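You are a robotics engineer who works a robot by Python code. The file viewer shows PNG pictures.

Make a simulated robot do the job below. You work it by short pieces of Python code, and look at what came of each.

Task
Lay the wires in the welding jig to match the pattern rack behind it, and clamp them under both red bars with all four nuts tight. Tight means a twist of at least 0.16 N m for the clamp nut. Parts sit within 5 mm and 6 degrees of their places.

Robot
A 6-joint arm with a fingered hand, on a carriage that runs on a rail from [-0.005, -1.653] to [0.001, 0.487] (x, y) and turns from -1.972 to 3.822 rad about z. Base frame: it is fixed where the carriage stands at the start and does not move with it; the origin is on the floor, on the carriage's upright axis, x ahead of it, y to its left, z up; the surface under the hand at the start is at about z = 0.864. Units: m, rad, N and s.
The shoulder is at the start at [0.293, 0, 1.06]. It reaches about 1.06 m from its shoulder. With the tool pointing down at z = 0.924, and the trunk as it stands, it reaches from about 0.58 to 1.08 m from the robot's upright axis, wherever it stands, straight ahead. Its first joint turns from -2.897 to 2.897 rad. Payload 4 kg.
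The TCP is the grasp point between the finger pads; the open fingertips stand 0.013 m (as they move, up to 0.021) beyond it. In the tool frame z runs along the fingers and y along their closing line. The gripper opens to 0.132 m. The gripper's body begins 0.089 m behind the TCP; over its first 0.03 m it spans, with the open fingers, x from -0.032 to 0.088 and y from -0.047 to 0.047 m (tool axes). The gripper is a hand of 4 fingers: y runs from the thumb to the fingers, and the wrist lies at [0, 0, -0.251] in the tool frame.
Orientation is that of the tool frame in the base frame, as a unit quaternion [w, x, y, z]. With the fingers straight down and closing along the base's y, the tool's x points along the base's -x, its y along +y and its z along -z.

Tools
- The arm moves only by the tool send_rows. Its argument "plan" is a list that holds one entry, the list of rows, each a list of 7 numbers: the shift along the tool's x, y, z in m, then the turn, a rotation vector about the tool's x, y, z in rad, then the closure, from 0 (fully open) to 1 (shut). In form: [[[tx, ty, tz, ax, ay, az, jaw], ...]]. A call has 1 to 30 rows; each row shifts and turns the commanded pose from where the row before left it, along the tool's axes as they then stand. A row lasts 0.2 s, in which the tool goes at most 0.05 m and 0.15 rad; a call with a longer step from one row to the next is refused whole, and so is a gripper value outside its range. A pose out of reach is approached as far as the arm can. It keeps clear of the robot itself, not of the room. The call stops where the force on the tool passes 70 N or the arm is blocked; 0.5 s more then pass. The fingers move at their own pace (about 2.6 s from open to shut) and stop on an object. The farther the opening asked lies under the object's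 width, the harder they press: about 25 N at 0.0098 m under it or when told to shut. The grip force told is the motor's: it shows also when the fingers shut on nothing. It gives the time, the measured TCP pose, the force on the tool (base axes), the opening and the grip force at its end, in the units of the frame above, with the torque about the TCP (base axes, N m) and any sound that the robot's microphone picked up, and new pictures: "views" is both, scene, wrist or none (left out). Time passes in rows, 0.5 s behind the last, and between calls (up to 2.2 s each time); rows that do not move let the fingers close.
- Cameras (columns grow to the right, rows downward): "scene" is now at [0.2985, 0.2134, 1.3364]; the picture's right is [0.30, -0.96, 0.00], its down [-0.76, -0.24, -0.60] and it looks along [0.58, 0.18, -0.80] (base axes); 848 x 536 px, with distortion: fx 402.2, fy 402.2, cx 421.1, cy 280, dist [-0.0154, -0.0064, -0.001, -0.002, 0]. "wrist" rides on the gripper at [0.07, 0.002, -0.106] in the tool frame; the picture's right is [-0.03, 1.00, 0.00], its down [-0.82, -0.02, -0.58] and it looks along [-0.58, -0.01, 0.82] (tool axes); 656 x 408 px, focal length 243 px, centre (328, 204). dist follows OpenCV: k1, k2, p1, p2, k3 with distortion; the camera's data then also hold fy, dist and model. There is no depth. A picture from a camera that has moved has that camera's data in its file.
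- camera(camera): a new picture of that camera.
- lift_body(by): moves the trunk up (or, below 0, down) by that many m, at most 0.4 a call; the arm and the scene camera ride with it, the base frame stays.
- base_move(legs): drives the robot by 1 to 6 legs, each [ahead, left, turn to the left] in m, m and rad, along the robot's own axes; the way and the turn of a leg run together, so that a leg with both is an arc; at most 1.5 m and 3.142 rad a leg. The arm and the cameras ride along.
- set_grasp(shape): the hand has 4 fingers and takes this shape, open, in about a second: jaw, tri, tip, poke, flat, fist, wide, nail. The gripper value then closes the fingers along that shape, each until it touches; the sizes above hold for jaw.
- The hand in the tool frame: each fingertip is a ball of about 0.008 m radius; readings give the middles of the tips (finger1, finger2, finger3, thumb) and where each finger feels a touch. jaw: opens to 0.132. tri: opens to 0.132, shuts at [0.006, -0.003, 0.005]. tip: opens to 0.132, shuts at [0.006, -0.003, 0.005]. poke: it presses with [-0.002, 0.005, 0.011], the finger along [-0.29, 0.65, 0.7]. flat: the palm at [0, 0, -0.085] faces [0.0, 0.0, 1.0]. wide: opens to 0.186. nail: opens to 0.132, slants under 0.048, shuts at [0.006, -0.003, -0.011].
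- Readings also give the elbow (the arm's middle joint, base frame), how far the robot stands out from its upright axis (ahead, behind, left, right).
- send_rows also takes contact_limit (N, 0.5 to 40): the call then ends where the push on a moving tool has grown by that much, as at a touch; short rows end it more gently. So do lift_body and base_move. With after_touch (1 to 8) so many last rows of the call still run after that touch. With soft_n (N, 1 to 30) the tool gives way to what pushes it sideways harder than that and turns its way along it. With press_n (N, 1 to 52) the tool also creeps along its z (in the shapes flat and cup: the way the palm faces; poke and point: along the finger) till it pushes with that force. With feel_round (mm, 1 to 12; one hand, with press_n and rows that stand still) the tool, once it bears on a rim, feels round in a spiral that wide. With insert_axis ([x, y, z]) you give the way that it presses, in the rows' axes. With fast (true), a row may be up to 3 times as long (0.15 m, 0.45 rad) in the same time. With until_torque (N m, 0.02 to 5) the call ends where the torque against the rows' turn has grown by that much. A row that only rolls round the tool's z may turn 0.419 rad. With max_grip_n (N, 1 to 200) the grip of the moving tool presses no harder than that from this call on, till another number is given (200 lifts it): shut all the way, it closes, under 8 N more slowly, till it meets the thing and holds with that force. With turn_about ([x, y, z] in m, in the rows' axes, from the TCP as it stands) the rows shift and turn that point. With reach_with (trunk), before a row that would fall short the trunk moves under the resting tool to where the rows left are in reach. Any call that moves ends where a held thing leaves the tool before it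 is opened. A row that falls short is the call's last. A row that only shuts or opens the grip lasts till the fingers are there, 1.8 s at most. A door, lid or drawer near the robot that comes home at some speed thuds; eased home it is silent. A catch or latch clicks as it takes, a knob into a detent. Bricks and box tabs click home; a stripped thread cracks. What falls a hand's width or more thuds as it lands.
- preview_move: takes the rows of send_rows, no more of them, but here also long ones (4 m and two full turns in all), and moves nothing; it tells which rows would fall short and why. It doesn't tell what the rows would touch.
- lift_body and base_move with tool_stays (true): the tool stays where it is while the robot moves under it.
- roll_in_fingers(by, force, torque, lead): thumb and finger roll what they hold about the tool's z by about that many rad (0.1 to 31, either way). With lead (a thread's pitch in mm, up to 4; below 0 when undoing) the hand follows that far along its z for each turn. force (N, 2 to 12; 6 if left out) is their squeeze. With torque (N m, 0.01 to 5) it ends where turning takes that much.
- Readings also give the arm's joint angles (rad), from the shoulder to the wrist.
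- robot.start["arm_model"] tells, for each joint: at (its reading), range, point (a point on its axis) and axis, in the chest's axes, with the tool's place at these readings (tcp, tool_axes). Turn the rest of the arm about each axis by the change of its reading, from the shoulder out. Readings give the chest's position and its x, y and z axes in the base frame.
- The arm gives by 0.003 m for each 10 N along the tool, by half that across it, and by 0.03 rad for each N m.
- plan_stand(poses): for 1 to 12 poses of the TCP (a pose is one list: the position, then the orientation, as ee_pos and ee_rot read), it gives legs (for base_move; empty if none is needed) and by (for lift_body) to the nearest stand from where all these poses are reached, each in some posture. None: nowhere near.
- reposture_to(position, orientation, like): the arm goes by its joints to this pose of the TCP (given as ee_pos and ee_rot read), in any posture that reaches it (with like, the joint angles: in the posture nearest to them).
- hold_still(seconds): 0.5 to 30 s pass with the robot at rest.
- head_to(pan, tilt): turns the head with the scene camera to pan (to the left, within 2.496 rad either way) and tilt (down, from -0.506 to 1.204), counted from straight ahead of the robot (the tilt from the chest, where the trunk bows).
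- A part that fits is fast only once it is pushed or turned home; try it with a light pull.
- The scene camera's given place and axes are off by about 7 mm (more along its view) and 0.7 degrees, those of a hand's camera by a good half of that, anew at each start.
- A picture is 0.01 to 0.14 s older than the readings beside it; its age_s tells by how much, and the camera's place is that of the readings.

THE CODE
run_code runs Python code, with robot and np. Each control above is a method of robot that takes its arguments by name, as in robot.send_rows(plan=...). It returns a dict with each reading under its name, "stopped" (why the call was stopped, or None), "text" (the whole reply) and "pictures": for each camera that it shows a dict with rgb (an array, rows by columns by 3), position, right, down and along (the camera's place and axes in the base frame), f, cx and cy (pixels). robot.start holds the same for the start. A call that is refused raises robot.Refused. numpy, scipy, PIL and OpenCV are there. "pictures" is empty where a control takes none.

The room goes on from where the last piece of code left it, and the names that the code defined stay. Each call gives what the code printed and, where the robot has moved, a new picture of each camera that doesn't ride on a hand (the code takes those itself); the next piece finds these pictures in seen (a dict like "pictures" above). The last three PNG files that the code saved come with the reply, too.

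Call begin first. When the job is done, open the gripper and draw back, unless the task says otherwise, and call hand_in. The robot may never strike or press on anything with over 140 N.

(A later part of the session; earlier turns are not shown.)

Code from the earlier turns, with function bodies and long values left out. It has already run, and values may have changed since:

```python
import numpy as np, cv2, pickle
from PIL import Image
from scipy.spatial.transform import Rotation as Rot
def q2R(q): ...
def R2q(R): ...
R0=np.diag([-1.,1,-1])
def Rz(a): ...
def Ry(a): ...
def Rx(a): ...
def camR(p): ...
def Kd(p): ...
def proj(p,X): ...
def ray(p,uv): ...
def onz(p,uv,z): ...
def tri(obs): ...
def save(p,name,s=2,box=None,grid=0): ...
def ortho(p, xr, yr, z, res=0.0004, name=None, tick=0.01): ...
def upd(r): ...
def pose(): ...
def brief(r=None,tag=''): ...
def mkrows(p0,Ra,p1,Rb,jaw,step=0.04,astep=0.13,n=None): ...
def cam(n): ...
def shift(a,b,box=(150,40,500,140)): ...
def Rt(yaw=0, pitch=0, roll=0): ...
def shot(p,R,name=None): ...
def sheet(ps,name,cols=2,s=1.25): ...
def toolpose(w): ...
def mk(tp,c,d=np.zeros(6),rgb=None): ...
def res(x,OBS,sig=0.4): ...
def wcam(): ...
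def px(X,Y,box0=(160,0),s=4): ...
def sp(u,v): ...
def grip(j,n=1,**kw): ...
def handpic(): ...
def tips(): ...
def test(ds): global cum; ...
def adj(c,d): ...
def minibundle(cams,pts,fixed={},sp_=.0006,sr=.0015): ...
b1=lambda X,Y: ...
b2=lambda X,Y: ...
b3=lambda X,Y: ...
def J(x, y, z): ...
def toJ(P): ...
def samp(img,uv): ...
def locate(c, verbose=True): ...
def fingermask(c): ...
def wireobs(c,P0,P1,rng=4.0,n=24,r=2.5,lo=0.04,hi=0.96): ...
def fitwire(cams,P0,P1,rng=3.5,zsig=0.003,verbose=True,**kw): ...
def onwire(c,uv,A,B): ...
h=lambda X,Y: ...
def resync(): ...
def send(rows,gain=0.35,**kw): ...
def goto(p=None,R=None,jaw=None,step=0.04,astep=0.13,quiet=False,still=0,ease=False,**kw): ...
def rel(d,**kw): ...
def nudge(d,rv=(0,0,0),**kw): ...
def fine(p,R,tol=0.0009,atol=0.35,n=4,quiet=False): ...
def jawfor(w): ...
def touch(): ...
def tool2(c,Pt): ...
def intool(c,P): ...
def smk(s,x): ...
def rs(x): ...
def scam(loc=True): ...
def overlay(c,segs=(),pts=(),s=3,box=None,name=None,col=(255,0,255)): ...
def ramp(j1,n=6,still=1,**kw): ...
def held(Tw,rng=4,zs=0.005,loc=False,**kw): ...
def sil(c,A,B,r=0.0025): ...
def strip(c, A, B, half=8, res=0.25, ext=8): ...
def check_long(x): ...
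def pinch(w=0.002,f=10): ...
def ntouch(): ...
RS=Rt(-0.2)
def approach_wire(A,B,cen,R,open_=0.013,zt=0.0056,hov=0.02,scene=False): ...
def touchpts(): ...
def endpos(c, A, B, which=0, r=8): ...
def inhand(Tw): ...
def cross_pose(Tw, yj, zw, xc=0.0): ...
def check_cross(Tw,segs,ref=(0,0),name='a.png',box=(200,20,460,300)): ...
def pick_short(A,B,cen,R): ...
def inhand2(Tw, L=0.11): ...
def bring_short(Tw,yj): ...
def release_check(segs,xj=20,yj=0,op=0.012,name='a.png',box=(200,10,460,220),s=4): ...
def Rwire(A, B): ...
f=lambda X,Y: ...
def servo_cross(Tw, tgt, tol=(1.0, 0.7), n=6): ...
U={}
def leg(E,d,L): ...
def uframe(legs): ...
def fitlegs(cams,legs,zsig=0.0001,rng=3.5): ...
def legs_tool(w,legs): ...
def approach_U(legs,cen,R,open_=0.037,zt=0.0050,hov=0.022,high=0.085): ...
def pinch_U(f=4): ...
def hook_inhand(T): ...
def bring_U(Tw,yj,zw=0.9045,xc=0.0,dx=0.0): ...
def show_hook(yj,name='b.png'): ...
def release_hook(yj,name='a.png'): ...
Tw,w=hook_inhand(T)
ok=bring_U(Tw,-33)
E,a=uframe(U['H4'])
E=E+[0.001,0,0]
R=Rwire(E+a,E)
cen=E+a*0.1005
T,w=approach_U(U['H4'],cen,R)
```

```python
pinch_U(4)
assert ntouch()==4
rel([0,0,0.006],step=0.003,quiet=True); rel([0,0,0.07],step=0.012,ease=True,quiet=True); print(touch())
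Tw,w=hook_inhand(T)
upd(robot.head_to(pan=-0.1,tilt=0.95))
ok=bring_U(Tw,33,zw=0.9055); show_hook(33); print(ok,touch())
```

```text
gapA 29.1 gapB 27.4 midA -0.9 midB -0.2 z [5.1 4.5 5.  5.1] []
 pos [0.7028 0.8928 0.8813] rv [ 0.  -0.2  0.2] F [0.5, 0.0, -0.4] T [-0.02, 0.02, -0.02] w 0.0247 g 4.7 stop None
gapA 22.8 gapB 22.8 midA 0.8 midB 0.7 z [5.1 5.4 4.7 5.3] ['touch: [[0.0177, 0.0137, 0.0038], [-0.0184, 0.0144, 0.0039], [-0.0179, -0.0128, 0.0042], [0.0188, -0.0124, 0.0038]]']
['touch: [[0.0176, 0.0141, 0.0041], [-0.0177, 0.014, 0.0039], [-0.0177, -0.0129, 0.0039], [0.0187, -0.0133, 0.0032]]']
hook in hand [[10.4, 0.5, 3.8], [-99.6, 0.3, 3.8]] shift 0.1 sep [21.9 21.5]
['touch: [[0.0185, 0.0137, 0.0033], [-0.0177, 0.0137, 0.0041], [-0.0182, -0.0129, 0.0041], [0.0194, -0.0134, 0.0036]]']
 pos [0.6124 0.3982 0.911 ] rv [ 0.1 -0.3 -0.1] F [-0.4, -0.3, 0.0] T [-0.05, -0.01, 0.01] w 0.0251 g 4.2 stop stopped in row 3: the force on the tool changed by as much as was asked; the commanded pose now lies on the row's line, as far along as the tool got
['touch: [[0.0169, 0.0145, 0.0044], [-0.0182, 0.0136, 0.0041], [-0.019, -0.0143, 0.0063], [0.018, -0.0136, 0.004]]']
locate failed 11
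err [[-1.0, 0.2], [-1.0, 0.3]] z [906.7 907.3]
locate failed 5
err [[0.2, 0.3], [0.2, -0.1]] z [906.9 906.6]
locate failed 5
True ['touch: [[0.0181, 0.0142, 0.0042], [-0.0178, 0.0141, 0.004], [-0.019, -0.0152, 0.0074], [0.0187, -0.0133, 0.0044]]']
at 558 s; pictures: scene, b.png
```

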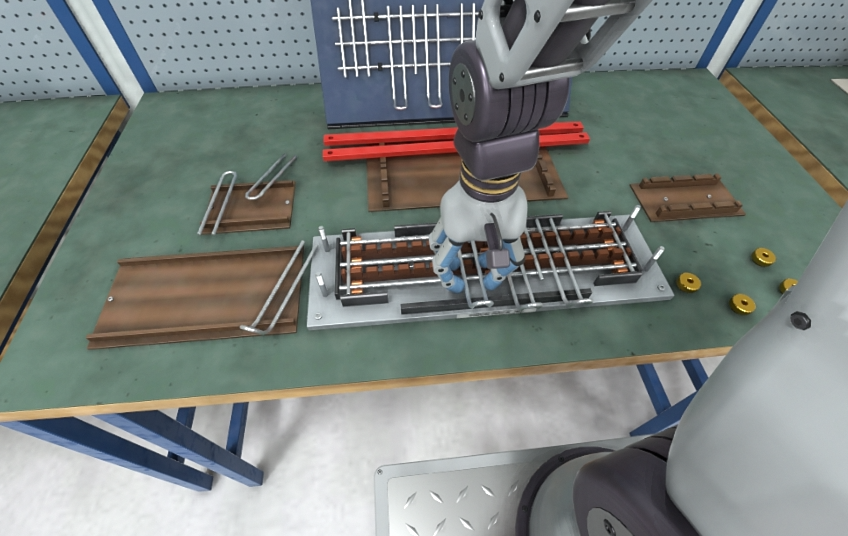

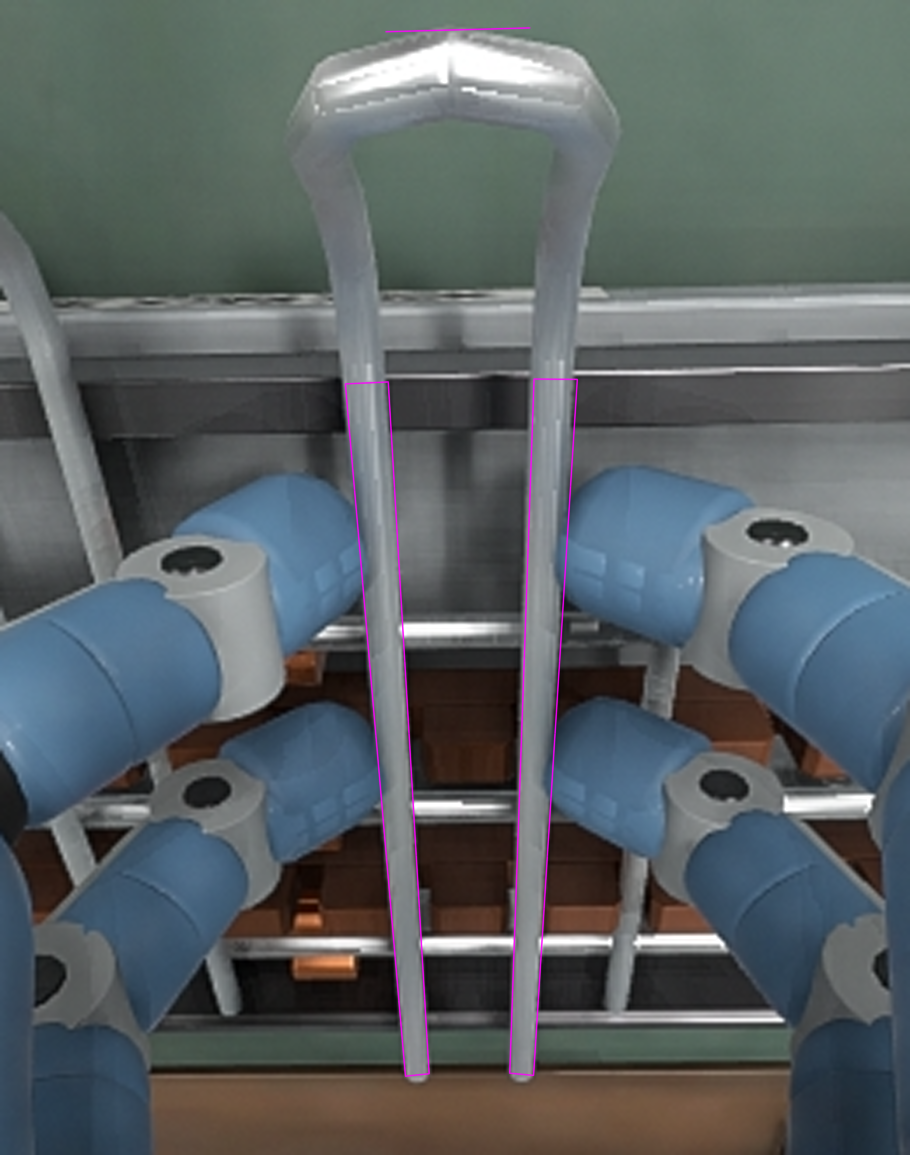

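```python
w=release_hook(33)
upd(robot.head_to(pan=0.1,tilt=1.0))
goto([0.6164,0.6605,0.96],RS,jaw=jawfor(0.050),ease=True,still=2)
goto([0.6164,0.6605,0.915],RS,step=0.006,contact_limit=3); fine([0.6164,0.6605,0.915],RS); print(tips(),touch())
w=wcam(); save(w,'b.png',2); Sx=scam(); uv=proj(Sx,pose()[0])[0]; save(Sx,'c.png',6,(uv[0]-80,uv[1]-80,uv[0]+80,uv[1]+60))
```

```text
gapA 33.1 gapB 36.7 midA -1.1 midB -0.0 z [5.  4.3 3.7 5.1] ['touch: [-, [-0.022, 0.0243, 0.013], [-0.021, -0.0264, 0.0145], -]']
locate n 182 d [-0.15 -1.13 -0.24] [-0.01  0.02 -0.01] rms mm 0.18
 pos [0.6168 0.6594 0.9595] rv [ 0.  -0.3 -0.3] F [0.0, 0.1, 0.1] T [0.01, 0.0, -0.02] w 0.0508 g 0.1 stop None
 pos [0.6186 0.6605 0.9134] rv [-0.2  0.2 -0.2] F [0.8, 0.7, 0.2] T [0.0, -0.01, 0.01] w 0.0508 g 0.1 stop None
fine3 pos [0.6178 0.6609 0.9156] rv [-0.1  0.2 -0.2] F [-0.3, 0.4, 0.2] T [-0.02, 0.01, 0.0] w 0.0508 g 0.1 stop None
gapA 48.7 gapB 49.9 midA -0.2 midB 0.4 z [4.7 5.4 4.6 4.9] []
at 569 s; pictures: scene, a.png, b.png, c.png
```

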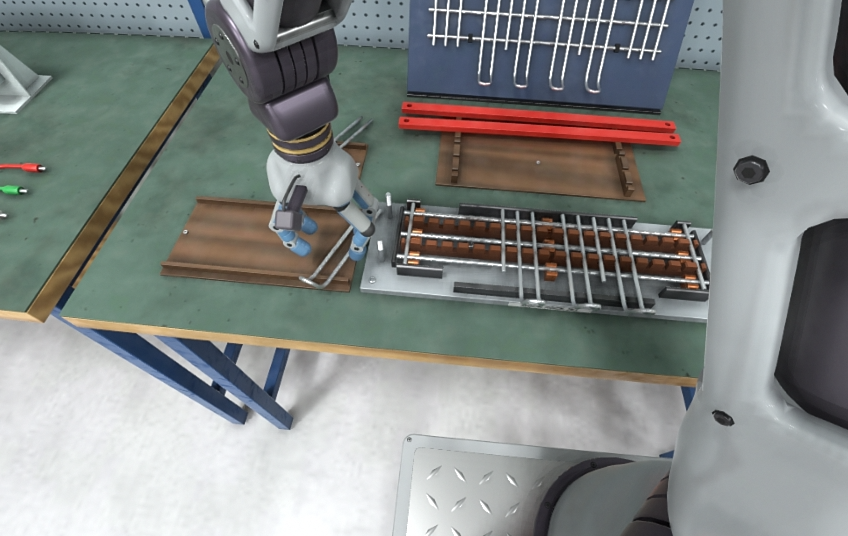

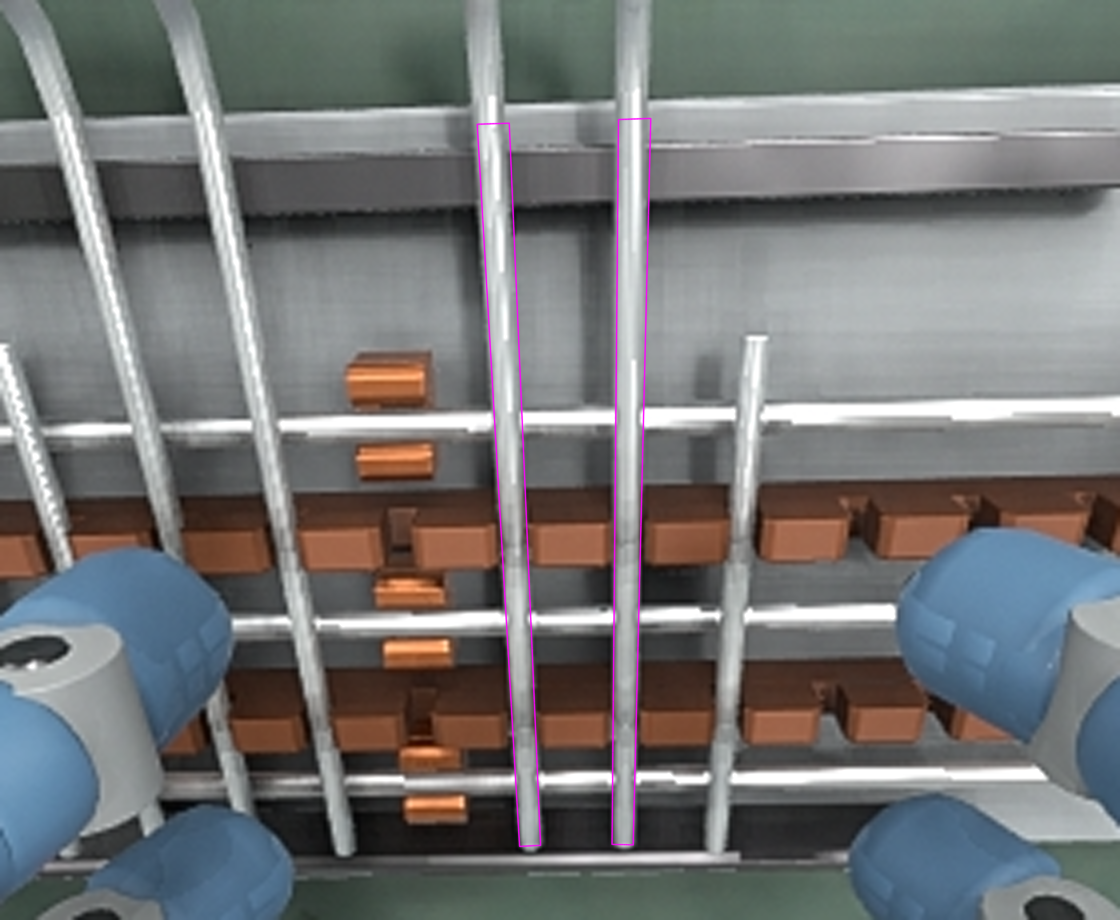

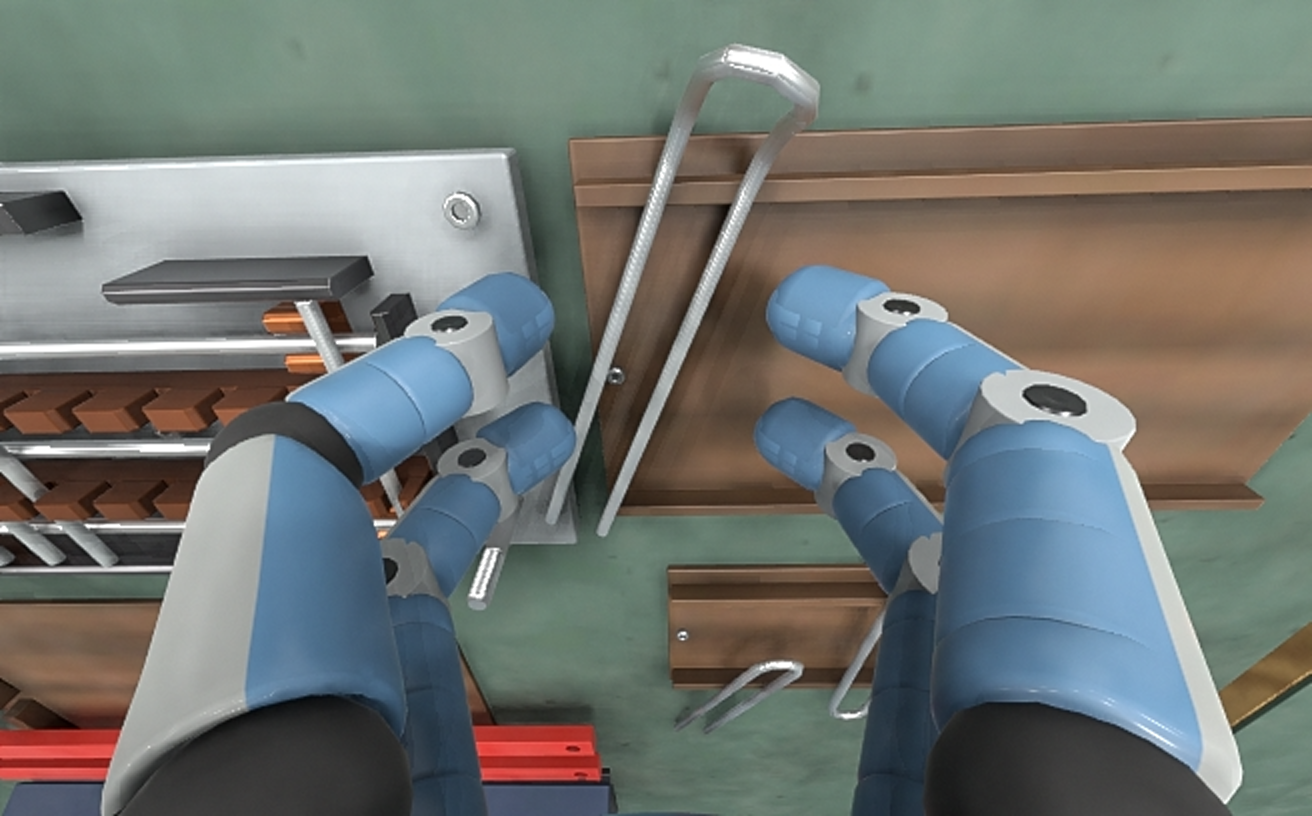

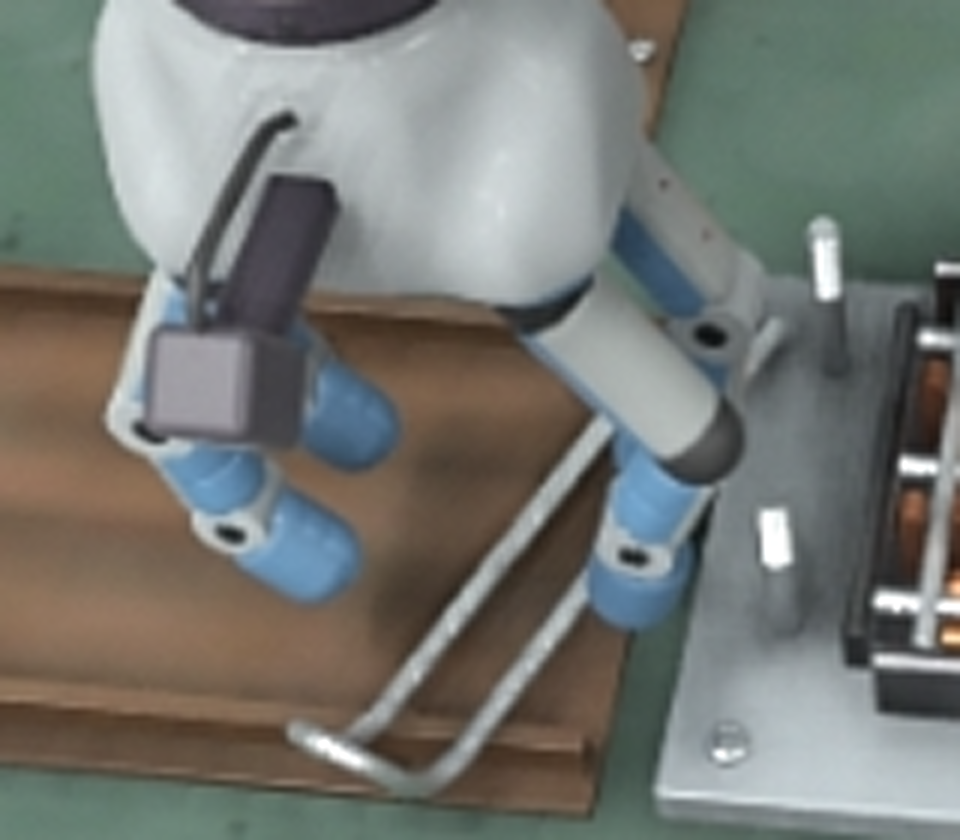

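```python
r=goto([0.6164,0.6605,0.8835],RS,step=0.003,contact_limit=2.5); print(touch())
ims=[save(wcam(),None,1.6,(150,0,500,330))]
if not r['stopped']:
    for i in range(2):
        r=rel([0,0.013,0],step=0.002,contact_limit=3); print(touch()); ims.append(save(wcam(),None,1.6,(150,0,500,330)))
        if r['stopped']: break
Image.fromarray(np.hstack(ims)).save('a.png')
```

```text
pos [0.6156 0.6599 0.8844] rv [-0.2  0.3 -0.2] F [0.0, 0.5, -0.1] T [-0.01, -0.05, 0.0] w 0.0508 g 0.0 stop None
[]
 pos [0.6156 0.6738 0.8839] rv [-0.2  0.3 -0.2] F [-0.2, -0.9, -0.3] T [-0.02, -0.03, 0.03] w 0.0507 g 0.0 stop None
[]
 pos [0.6156 0.6867 0.8844] rv [-0.2  0.3 -0.2] F [0.0, -0.6, -0.7] T [-0.01, 0.0, 0.01] w 0.0507 g 0.2 stop None
[]
at 576 s; pictures: scene, a.png
```

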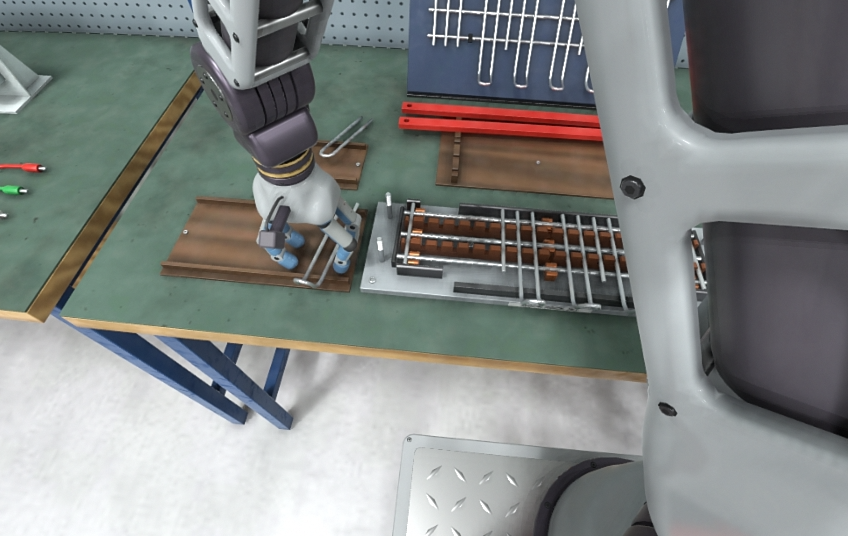

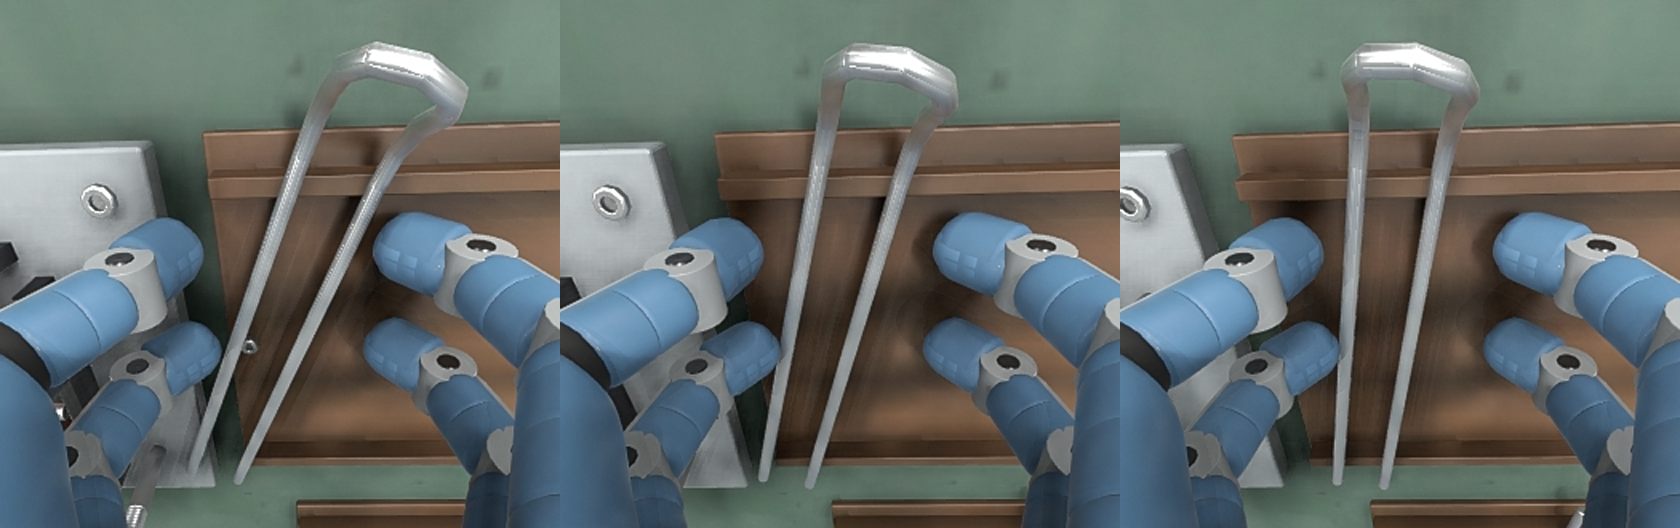

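```python
r=rel([0,0.020,0],step=0.002,contact_limit=3); print(touch())
rel([0,-0.004,0],quiet=True)
w=wcam(); save(w,'a.png',2)
```

```text
pos [0.6142 0.7056 0.8843] rv [-0.2  0.3 -0.2] F [0.4, 0.1, -0.8] T [0.01, -0.03, 0.07] w 0.0507 g 0.0 stop None
[]
at 579 s; pictures: scene, a.png
```

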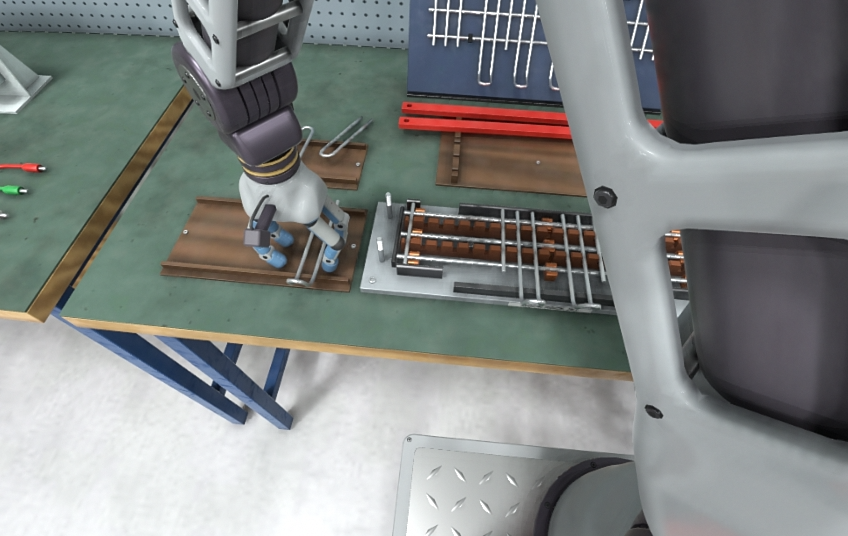

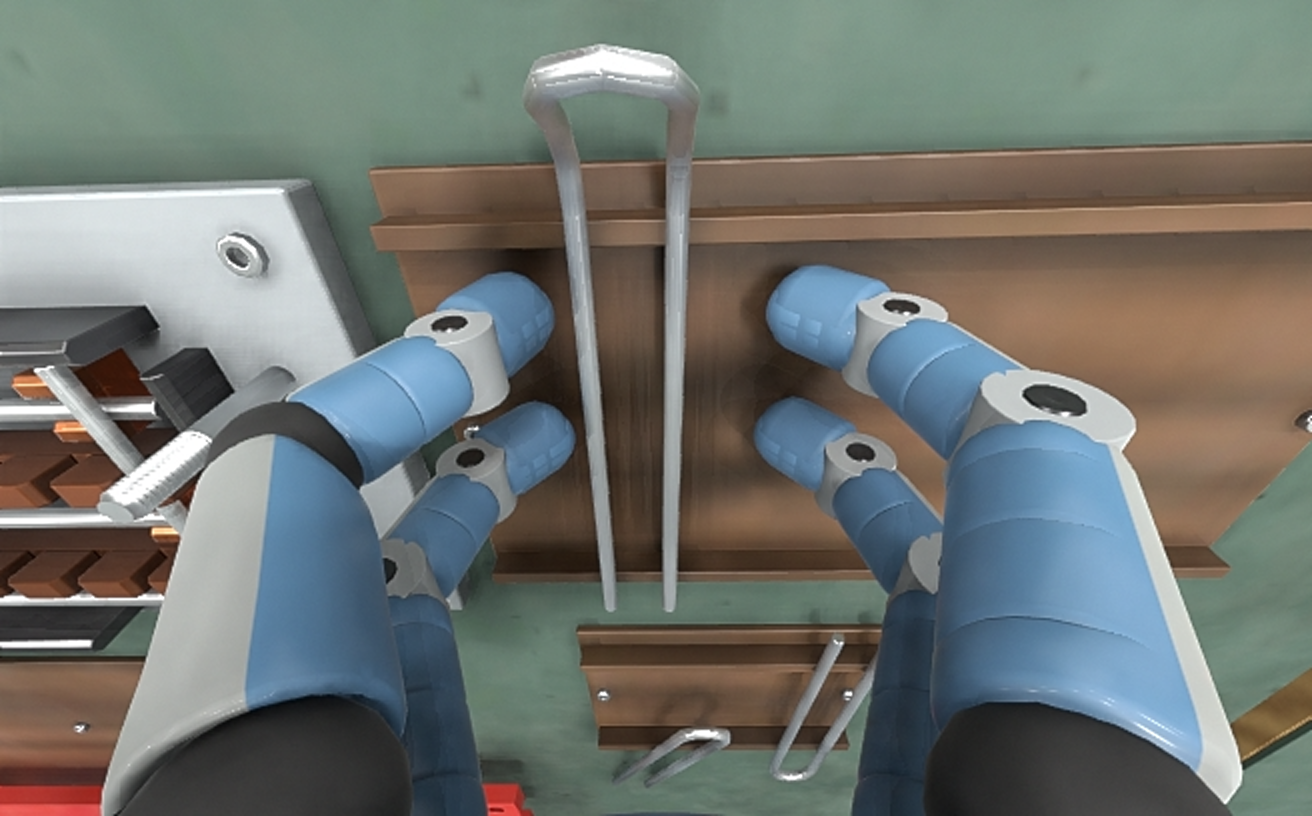

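```python
legs=[]
for ue,un in [((611,609),(578,230)),((670,609),(677,230))]:
    A=onz(w,h(*ue),0.8762)[0]; B=onz(w,h(*un),0.8762)[0]; d=(B-A)/np.linalg.norm(B-A); legs.append(fitwire([w],A+d*0.002,A+d*0.137,zsig=0.0001))
E,a=uframe(legs); R=Rwire(E+a,E); cen=E+a*0.1025; print(E,cen,np.degrees(Rot.from_matrix(R@R0.T).as_rotvec()))
goto(cen+[0,0,0.03],R,step=0.008,quiet=True)
T,w=approach_U(legs,cen,R,high=0.035)
assert T is not None
pinch_U(4)
assert ntouch()==4
rel([0,0,0.006],step=0.003,quiet=True); rel([0,0,0.07],step=0.012,ease=True,quiet=True); print(touch())
Tw,w=hook_inhand(T)
upd(robot.head_to(pan=-0.05,tilt=0.95))
ok=bring_U(Tw,99,zw=0.9115-Tw[:,2].mean()); show_hook(99); print(ok,touch())
```

```text
wire [0.7156 0.681  0.8762] [0.5807 0.6849 0.8762] n [22] res 0.03
wire [0.7159 0.7029 0.8762] [0.5809 0.7066 0.8762] n [24] res 0.07
[0.7157 0.692  0.8762] [0.6133 0.6948 0.8762] [-0.     -0.     -1.5989]
hover [[[-102.9, -11.7, 26.4], [32.1, -11.5, 27.1]], [[-102.6, 10.4, 26.6], [32.4, 10.3, 27.3]]] mid [ 0.  -0.6 27. ] []
at [[[-102.7, -11.4, 5.0], [32.3, -11.0, 4.4]], [[-102.3, 10.7, 5.1], [32.7, 10.7, 4.4]]] mid [ 0.  -0.2  4.5] []
gapA 30.5 gapB 29.4 midA -0.7 midB 0.2 z [4.8 5.3 4.8 5.1] []
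 pos [0.6134 0.6955 0.8811] rv [ 0.  -0.3 -1.5] F [0.7, 0.5, -0.2] T [0.01, 0.0, -0.02] w 0.0247 g 3.8 stop None
gapA 25.0 gapB 22.9 midA -0.2 midB 1.1 z [5.1 4.5 4.7 5.4] ['touch: [[0.0187, 0.0141, 0.0039], [-0.0184, 0.0136, 0.005], [-0.0183, -0.0138, 0.0041], [0.0179, -0.0126, 0.0041]]']
['touch: [[0.0185, 0.0136, 0.0042], [-0.0176, 0.0137, 0.0042], [-0.018, -0.013, 0.0061], [0.018, -0.0133, 0.004]]']
hook in hand [[4.8, 0.3, 4.6], [-105.2, 0.2, 4.6]] shift -2.7 sep [21.7 21.9]
['touch: [[0.0178, 0.0126, 0.0047], [-0.0174, 0.0131, 0.0042], [-0.0176, -0.0145, 0.0029], [0.0178, -0.0144, 0.0035]]']
 pos [0.6049 0.4629 0.9117] rv [0.  0.2 0. ] F [-0.3, 0.2, -1.6] T [0.01, 0.02, -0.02] w 0.0255 g 3.9 stop None
['touch: [[0.0181, 0.0129, 0.004], [-0.0174, 0.0142, 0.0042], [-0.0182, -0.0123, 0.0035], [0.018, -0.0129, 0.0041]]']
locate failed 6
err [[0.7, 0.9], [0.7, 0.7]] z [906.8 906.3]
locate failed 5
err [[0.4, -0.1], [0.4, -0.3]] z [905.4 905. ]
locate failed 5
True ['touch: [[0.0173, 0.0124, 0.0038], [-0.0182, 0.0138, 0.0034], [-0.0176, -0.0128, 0.004], [0.0183, -0.0127, 0.004]]']
at 598 s; pictures: scene, b.png
```

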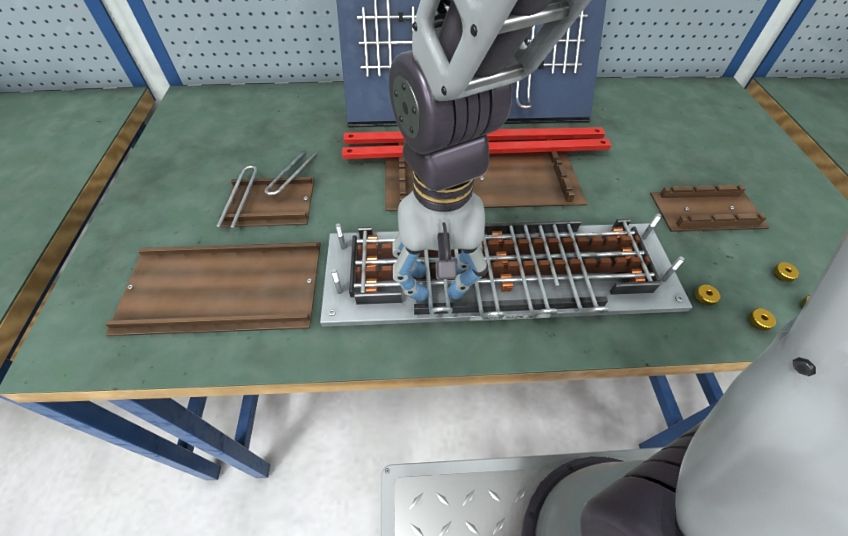

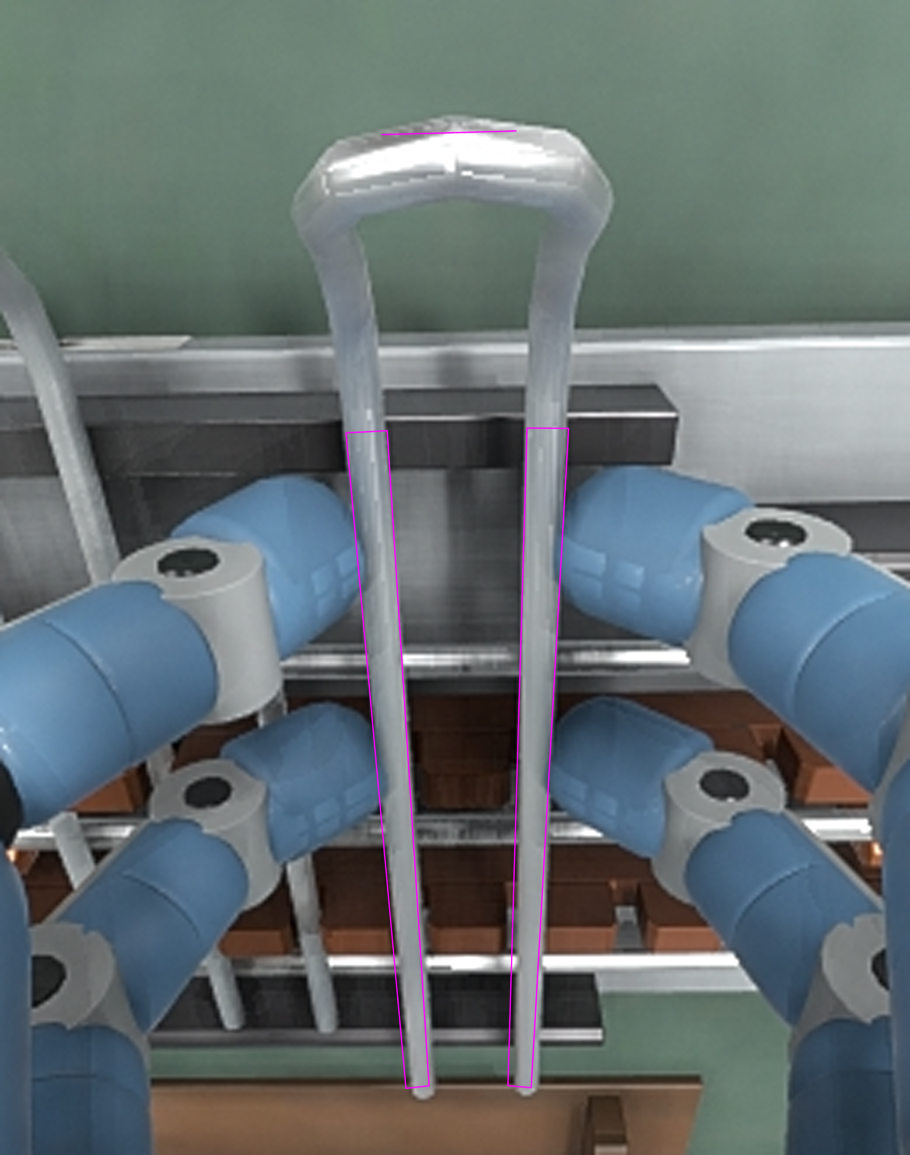

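```python
w=wcam()
Tl=np.array([[Tw[1]+[0,s*0.011,0],Tw[0]+[0.025,s*0.011,0]] for s in (-1,1)])
T2=legs_tool(w,fitlegs([w],[tool2(w,l) for l in Tl])).mean(0); print(T2*1e3)
Tw=np.array([[0.0060,-0.0002,0.004],[-0.1040,0.0012,0.004]])
print(np.round(toJ(tool2(w,Tw)),1))
ok=servo_cross(Tw,[(-55,99),(55,99)],tol=(0.8,0.6)); show_hook(99); print(ok,touch())
```

```text
[[-105.2378    1.2857    4.6248]
 [  29.7629    0.3119    4.6251]]
[[-56.6  98.6 906.1]
 [ 53.3 100.2 905.6]]
locate failed 5
err [[1.6, 0.4], [1.7, -1.2]] z [906.1 905.6]
locate failed 5
err [[-0.8, -0.6], [-0.8, -0.3]] z [906.9 907.4]
locate failed 5
True ['touch: [[0.0175, 0.013, 0.0048], [-0.018, 0.0134, 0.0032], [-0.0178, -0.0123, 0.0029], [0.0174, -0.0126, 0.0035]]']
at 599 s; pictures: scene, b.png
```

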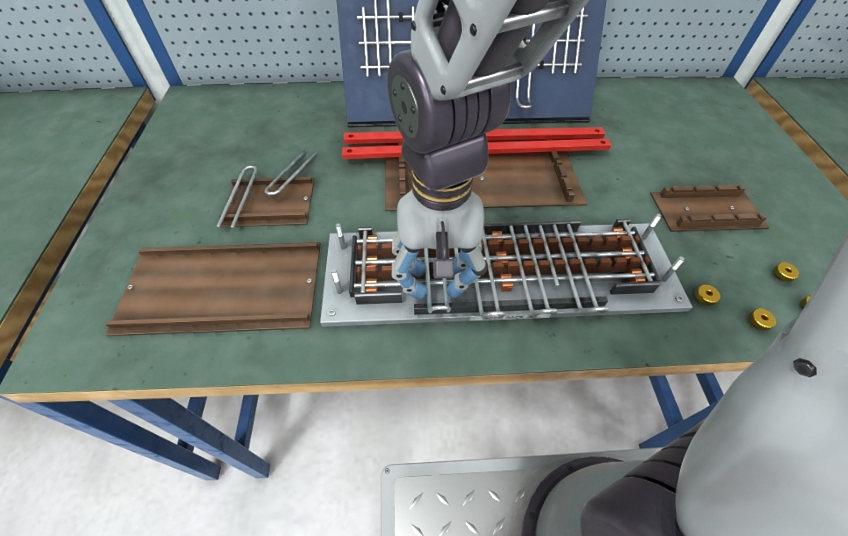

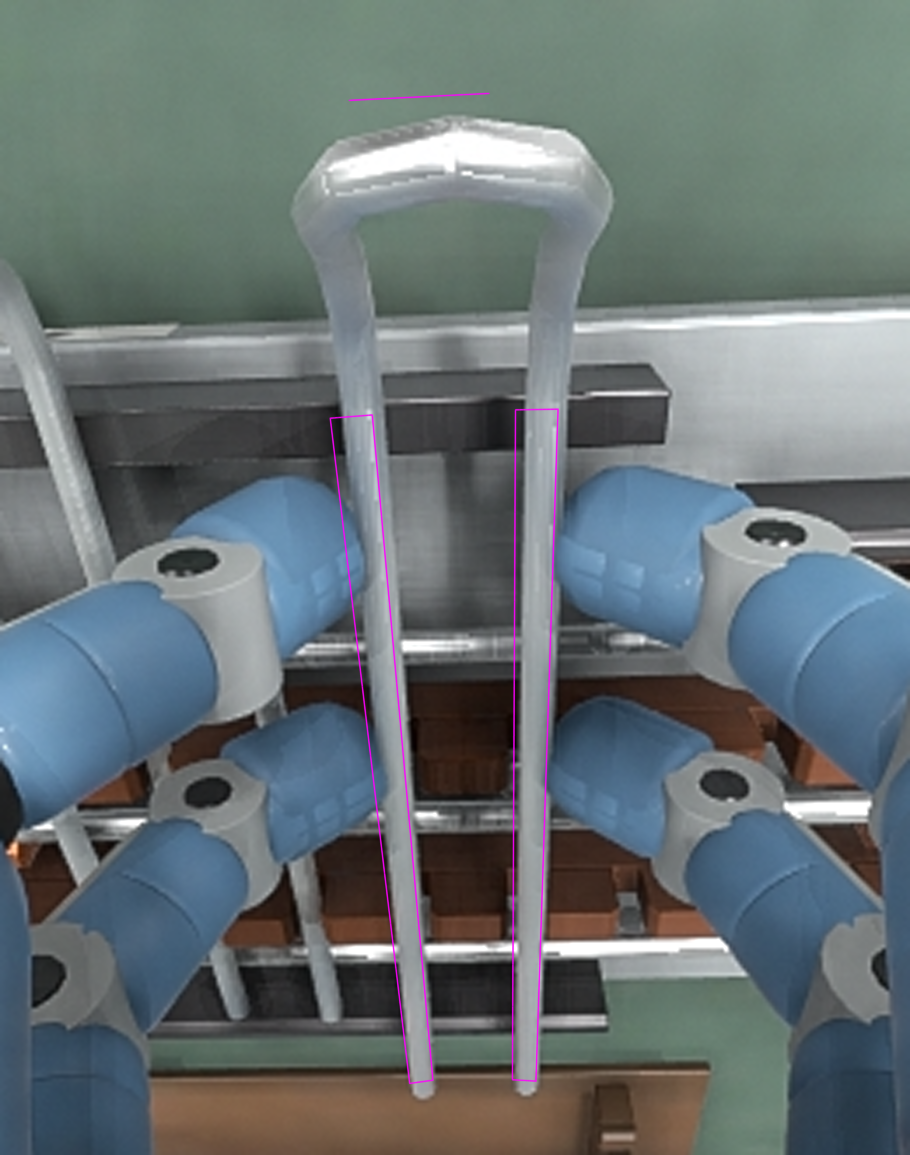

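```python
Tw=np.array([[0.0055,0.0004,0.004],[-0.1045,0.0012,0.004]])
ok=servo_cross(Tw,[(-55.3,99),(54.7,99)],tol=(0.7,0.6)); show_hook(99); print(ok,touch())
```

```text
locate failed 4
err [[-1.6, -1.2], [-1.6, -0.3]] z [906.9 907.4]
locate failed 6
err [[0.2, -0.3], [0.2, 0.6]] z [906.9 907.5]
locate failed 6
True ['touch: [[0.0178, 0.013, 0.0039], [-0.0182, 0.0142, 0.0035], [-0.0182, -0.0132, 0.0044], [0.0185, -0.0132, 0.0044]]']
at 599 s; pictures: scene, b.png
```

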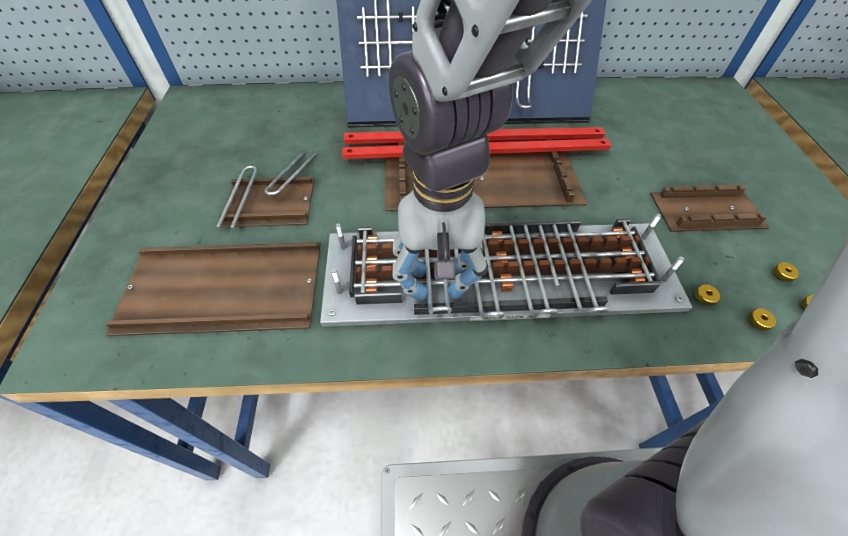

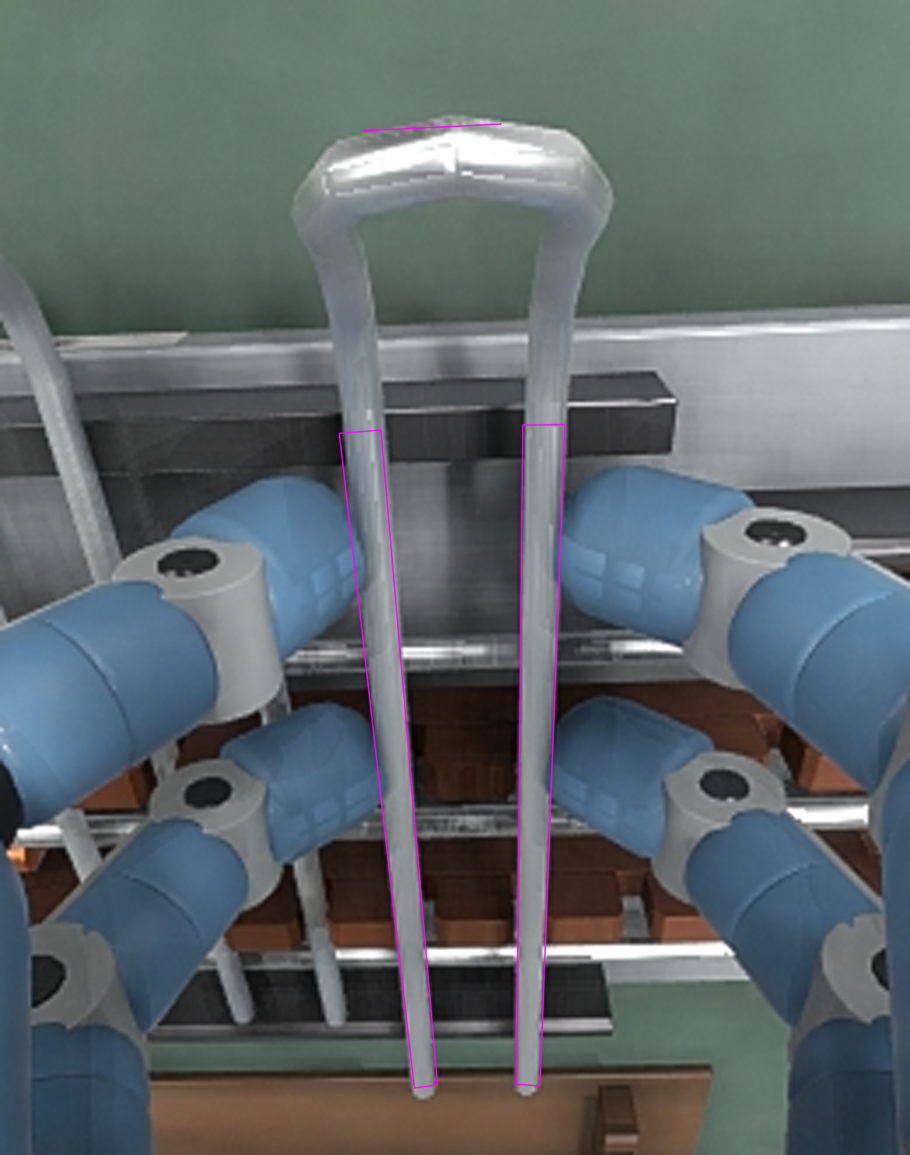

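```python
w=release_hook(99)
upd(robot.head_to(pan=0.15,tilt=0.9))
legs=U['P1']; E,a=uframe(legs); R=Rwire(E,E+a); cen=E+a*0.074; print(cen,np.degrees(Rot.from_matrix(R@R0.T).as_rotvec()))
T,w=approach_U(legs,cen,R); save(w,'b.png',2)
```

```text
gapA 34.5 gapB 34.9 midA 0.7 midB -0.2 z [5.5 4.6 5.1 5.6] []
locate n 167 d [-0.52 -0.55  0.57] [ 0.    0.02 -0.04] rms mm 0.21
[0.8162 0.7744 0.876 ] [ 0.0098  0.2136 -5.2528]
hover [[[73.7, -10.6, 27.3], [-51.3, -10.8, 27.1]], [[73.6, 11.2, 27.4], [-51.4, 11.0, 27.2]]] mid [ 0.   0.2 27.2] []
at [[[74.1, -10.1, 4.5], [-50.9, -10.4, 4.7]], [[74.0, 11.8, 4.7], [-51.0, 11.5, 4.7]]] mid [0.  0.7 4.7] []
at 611 s; pictures: scene, a.png, b.png
```

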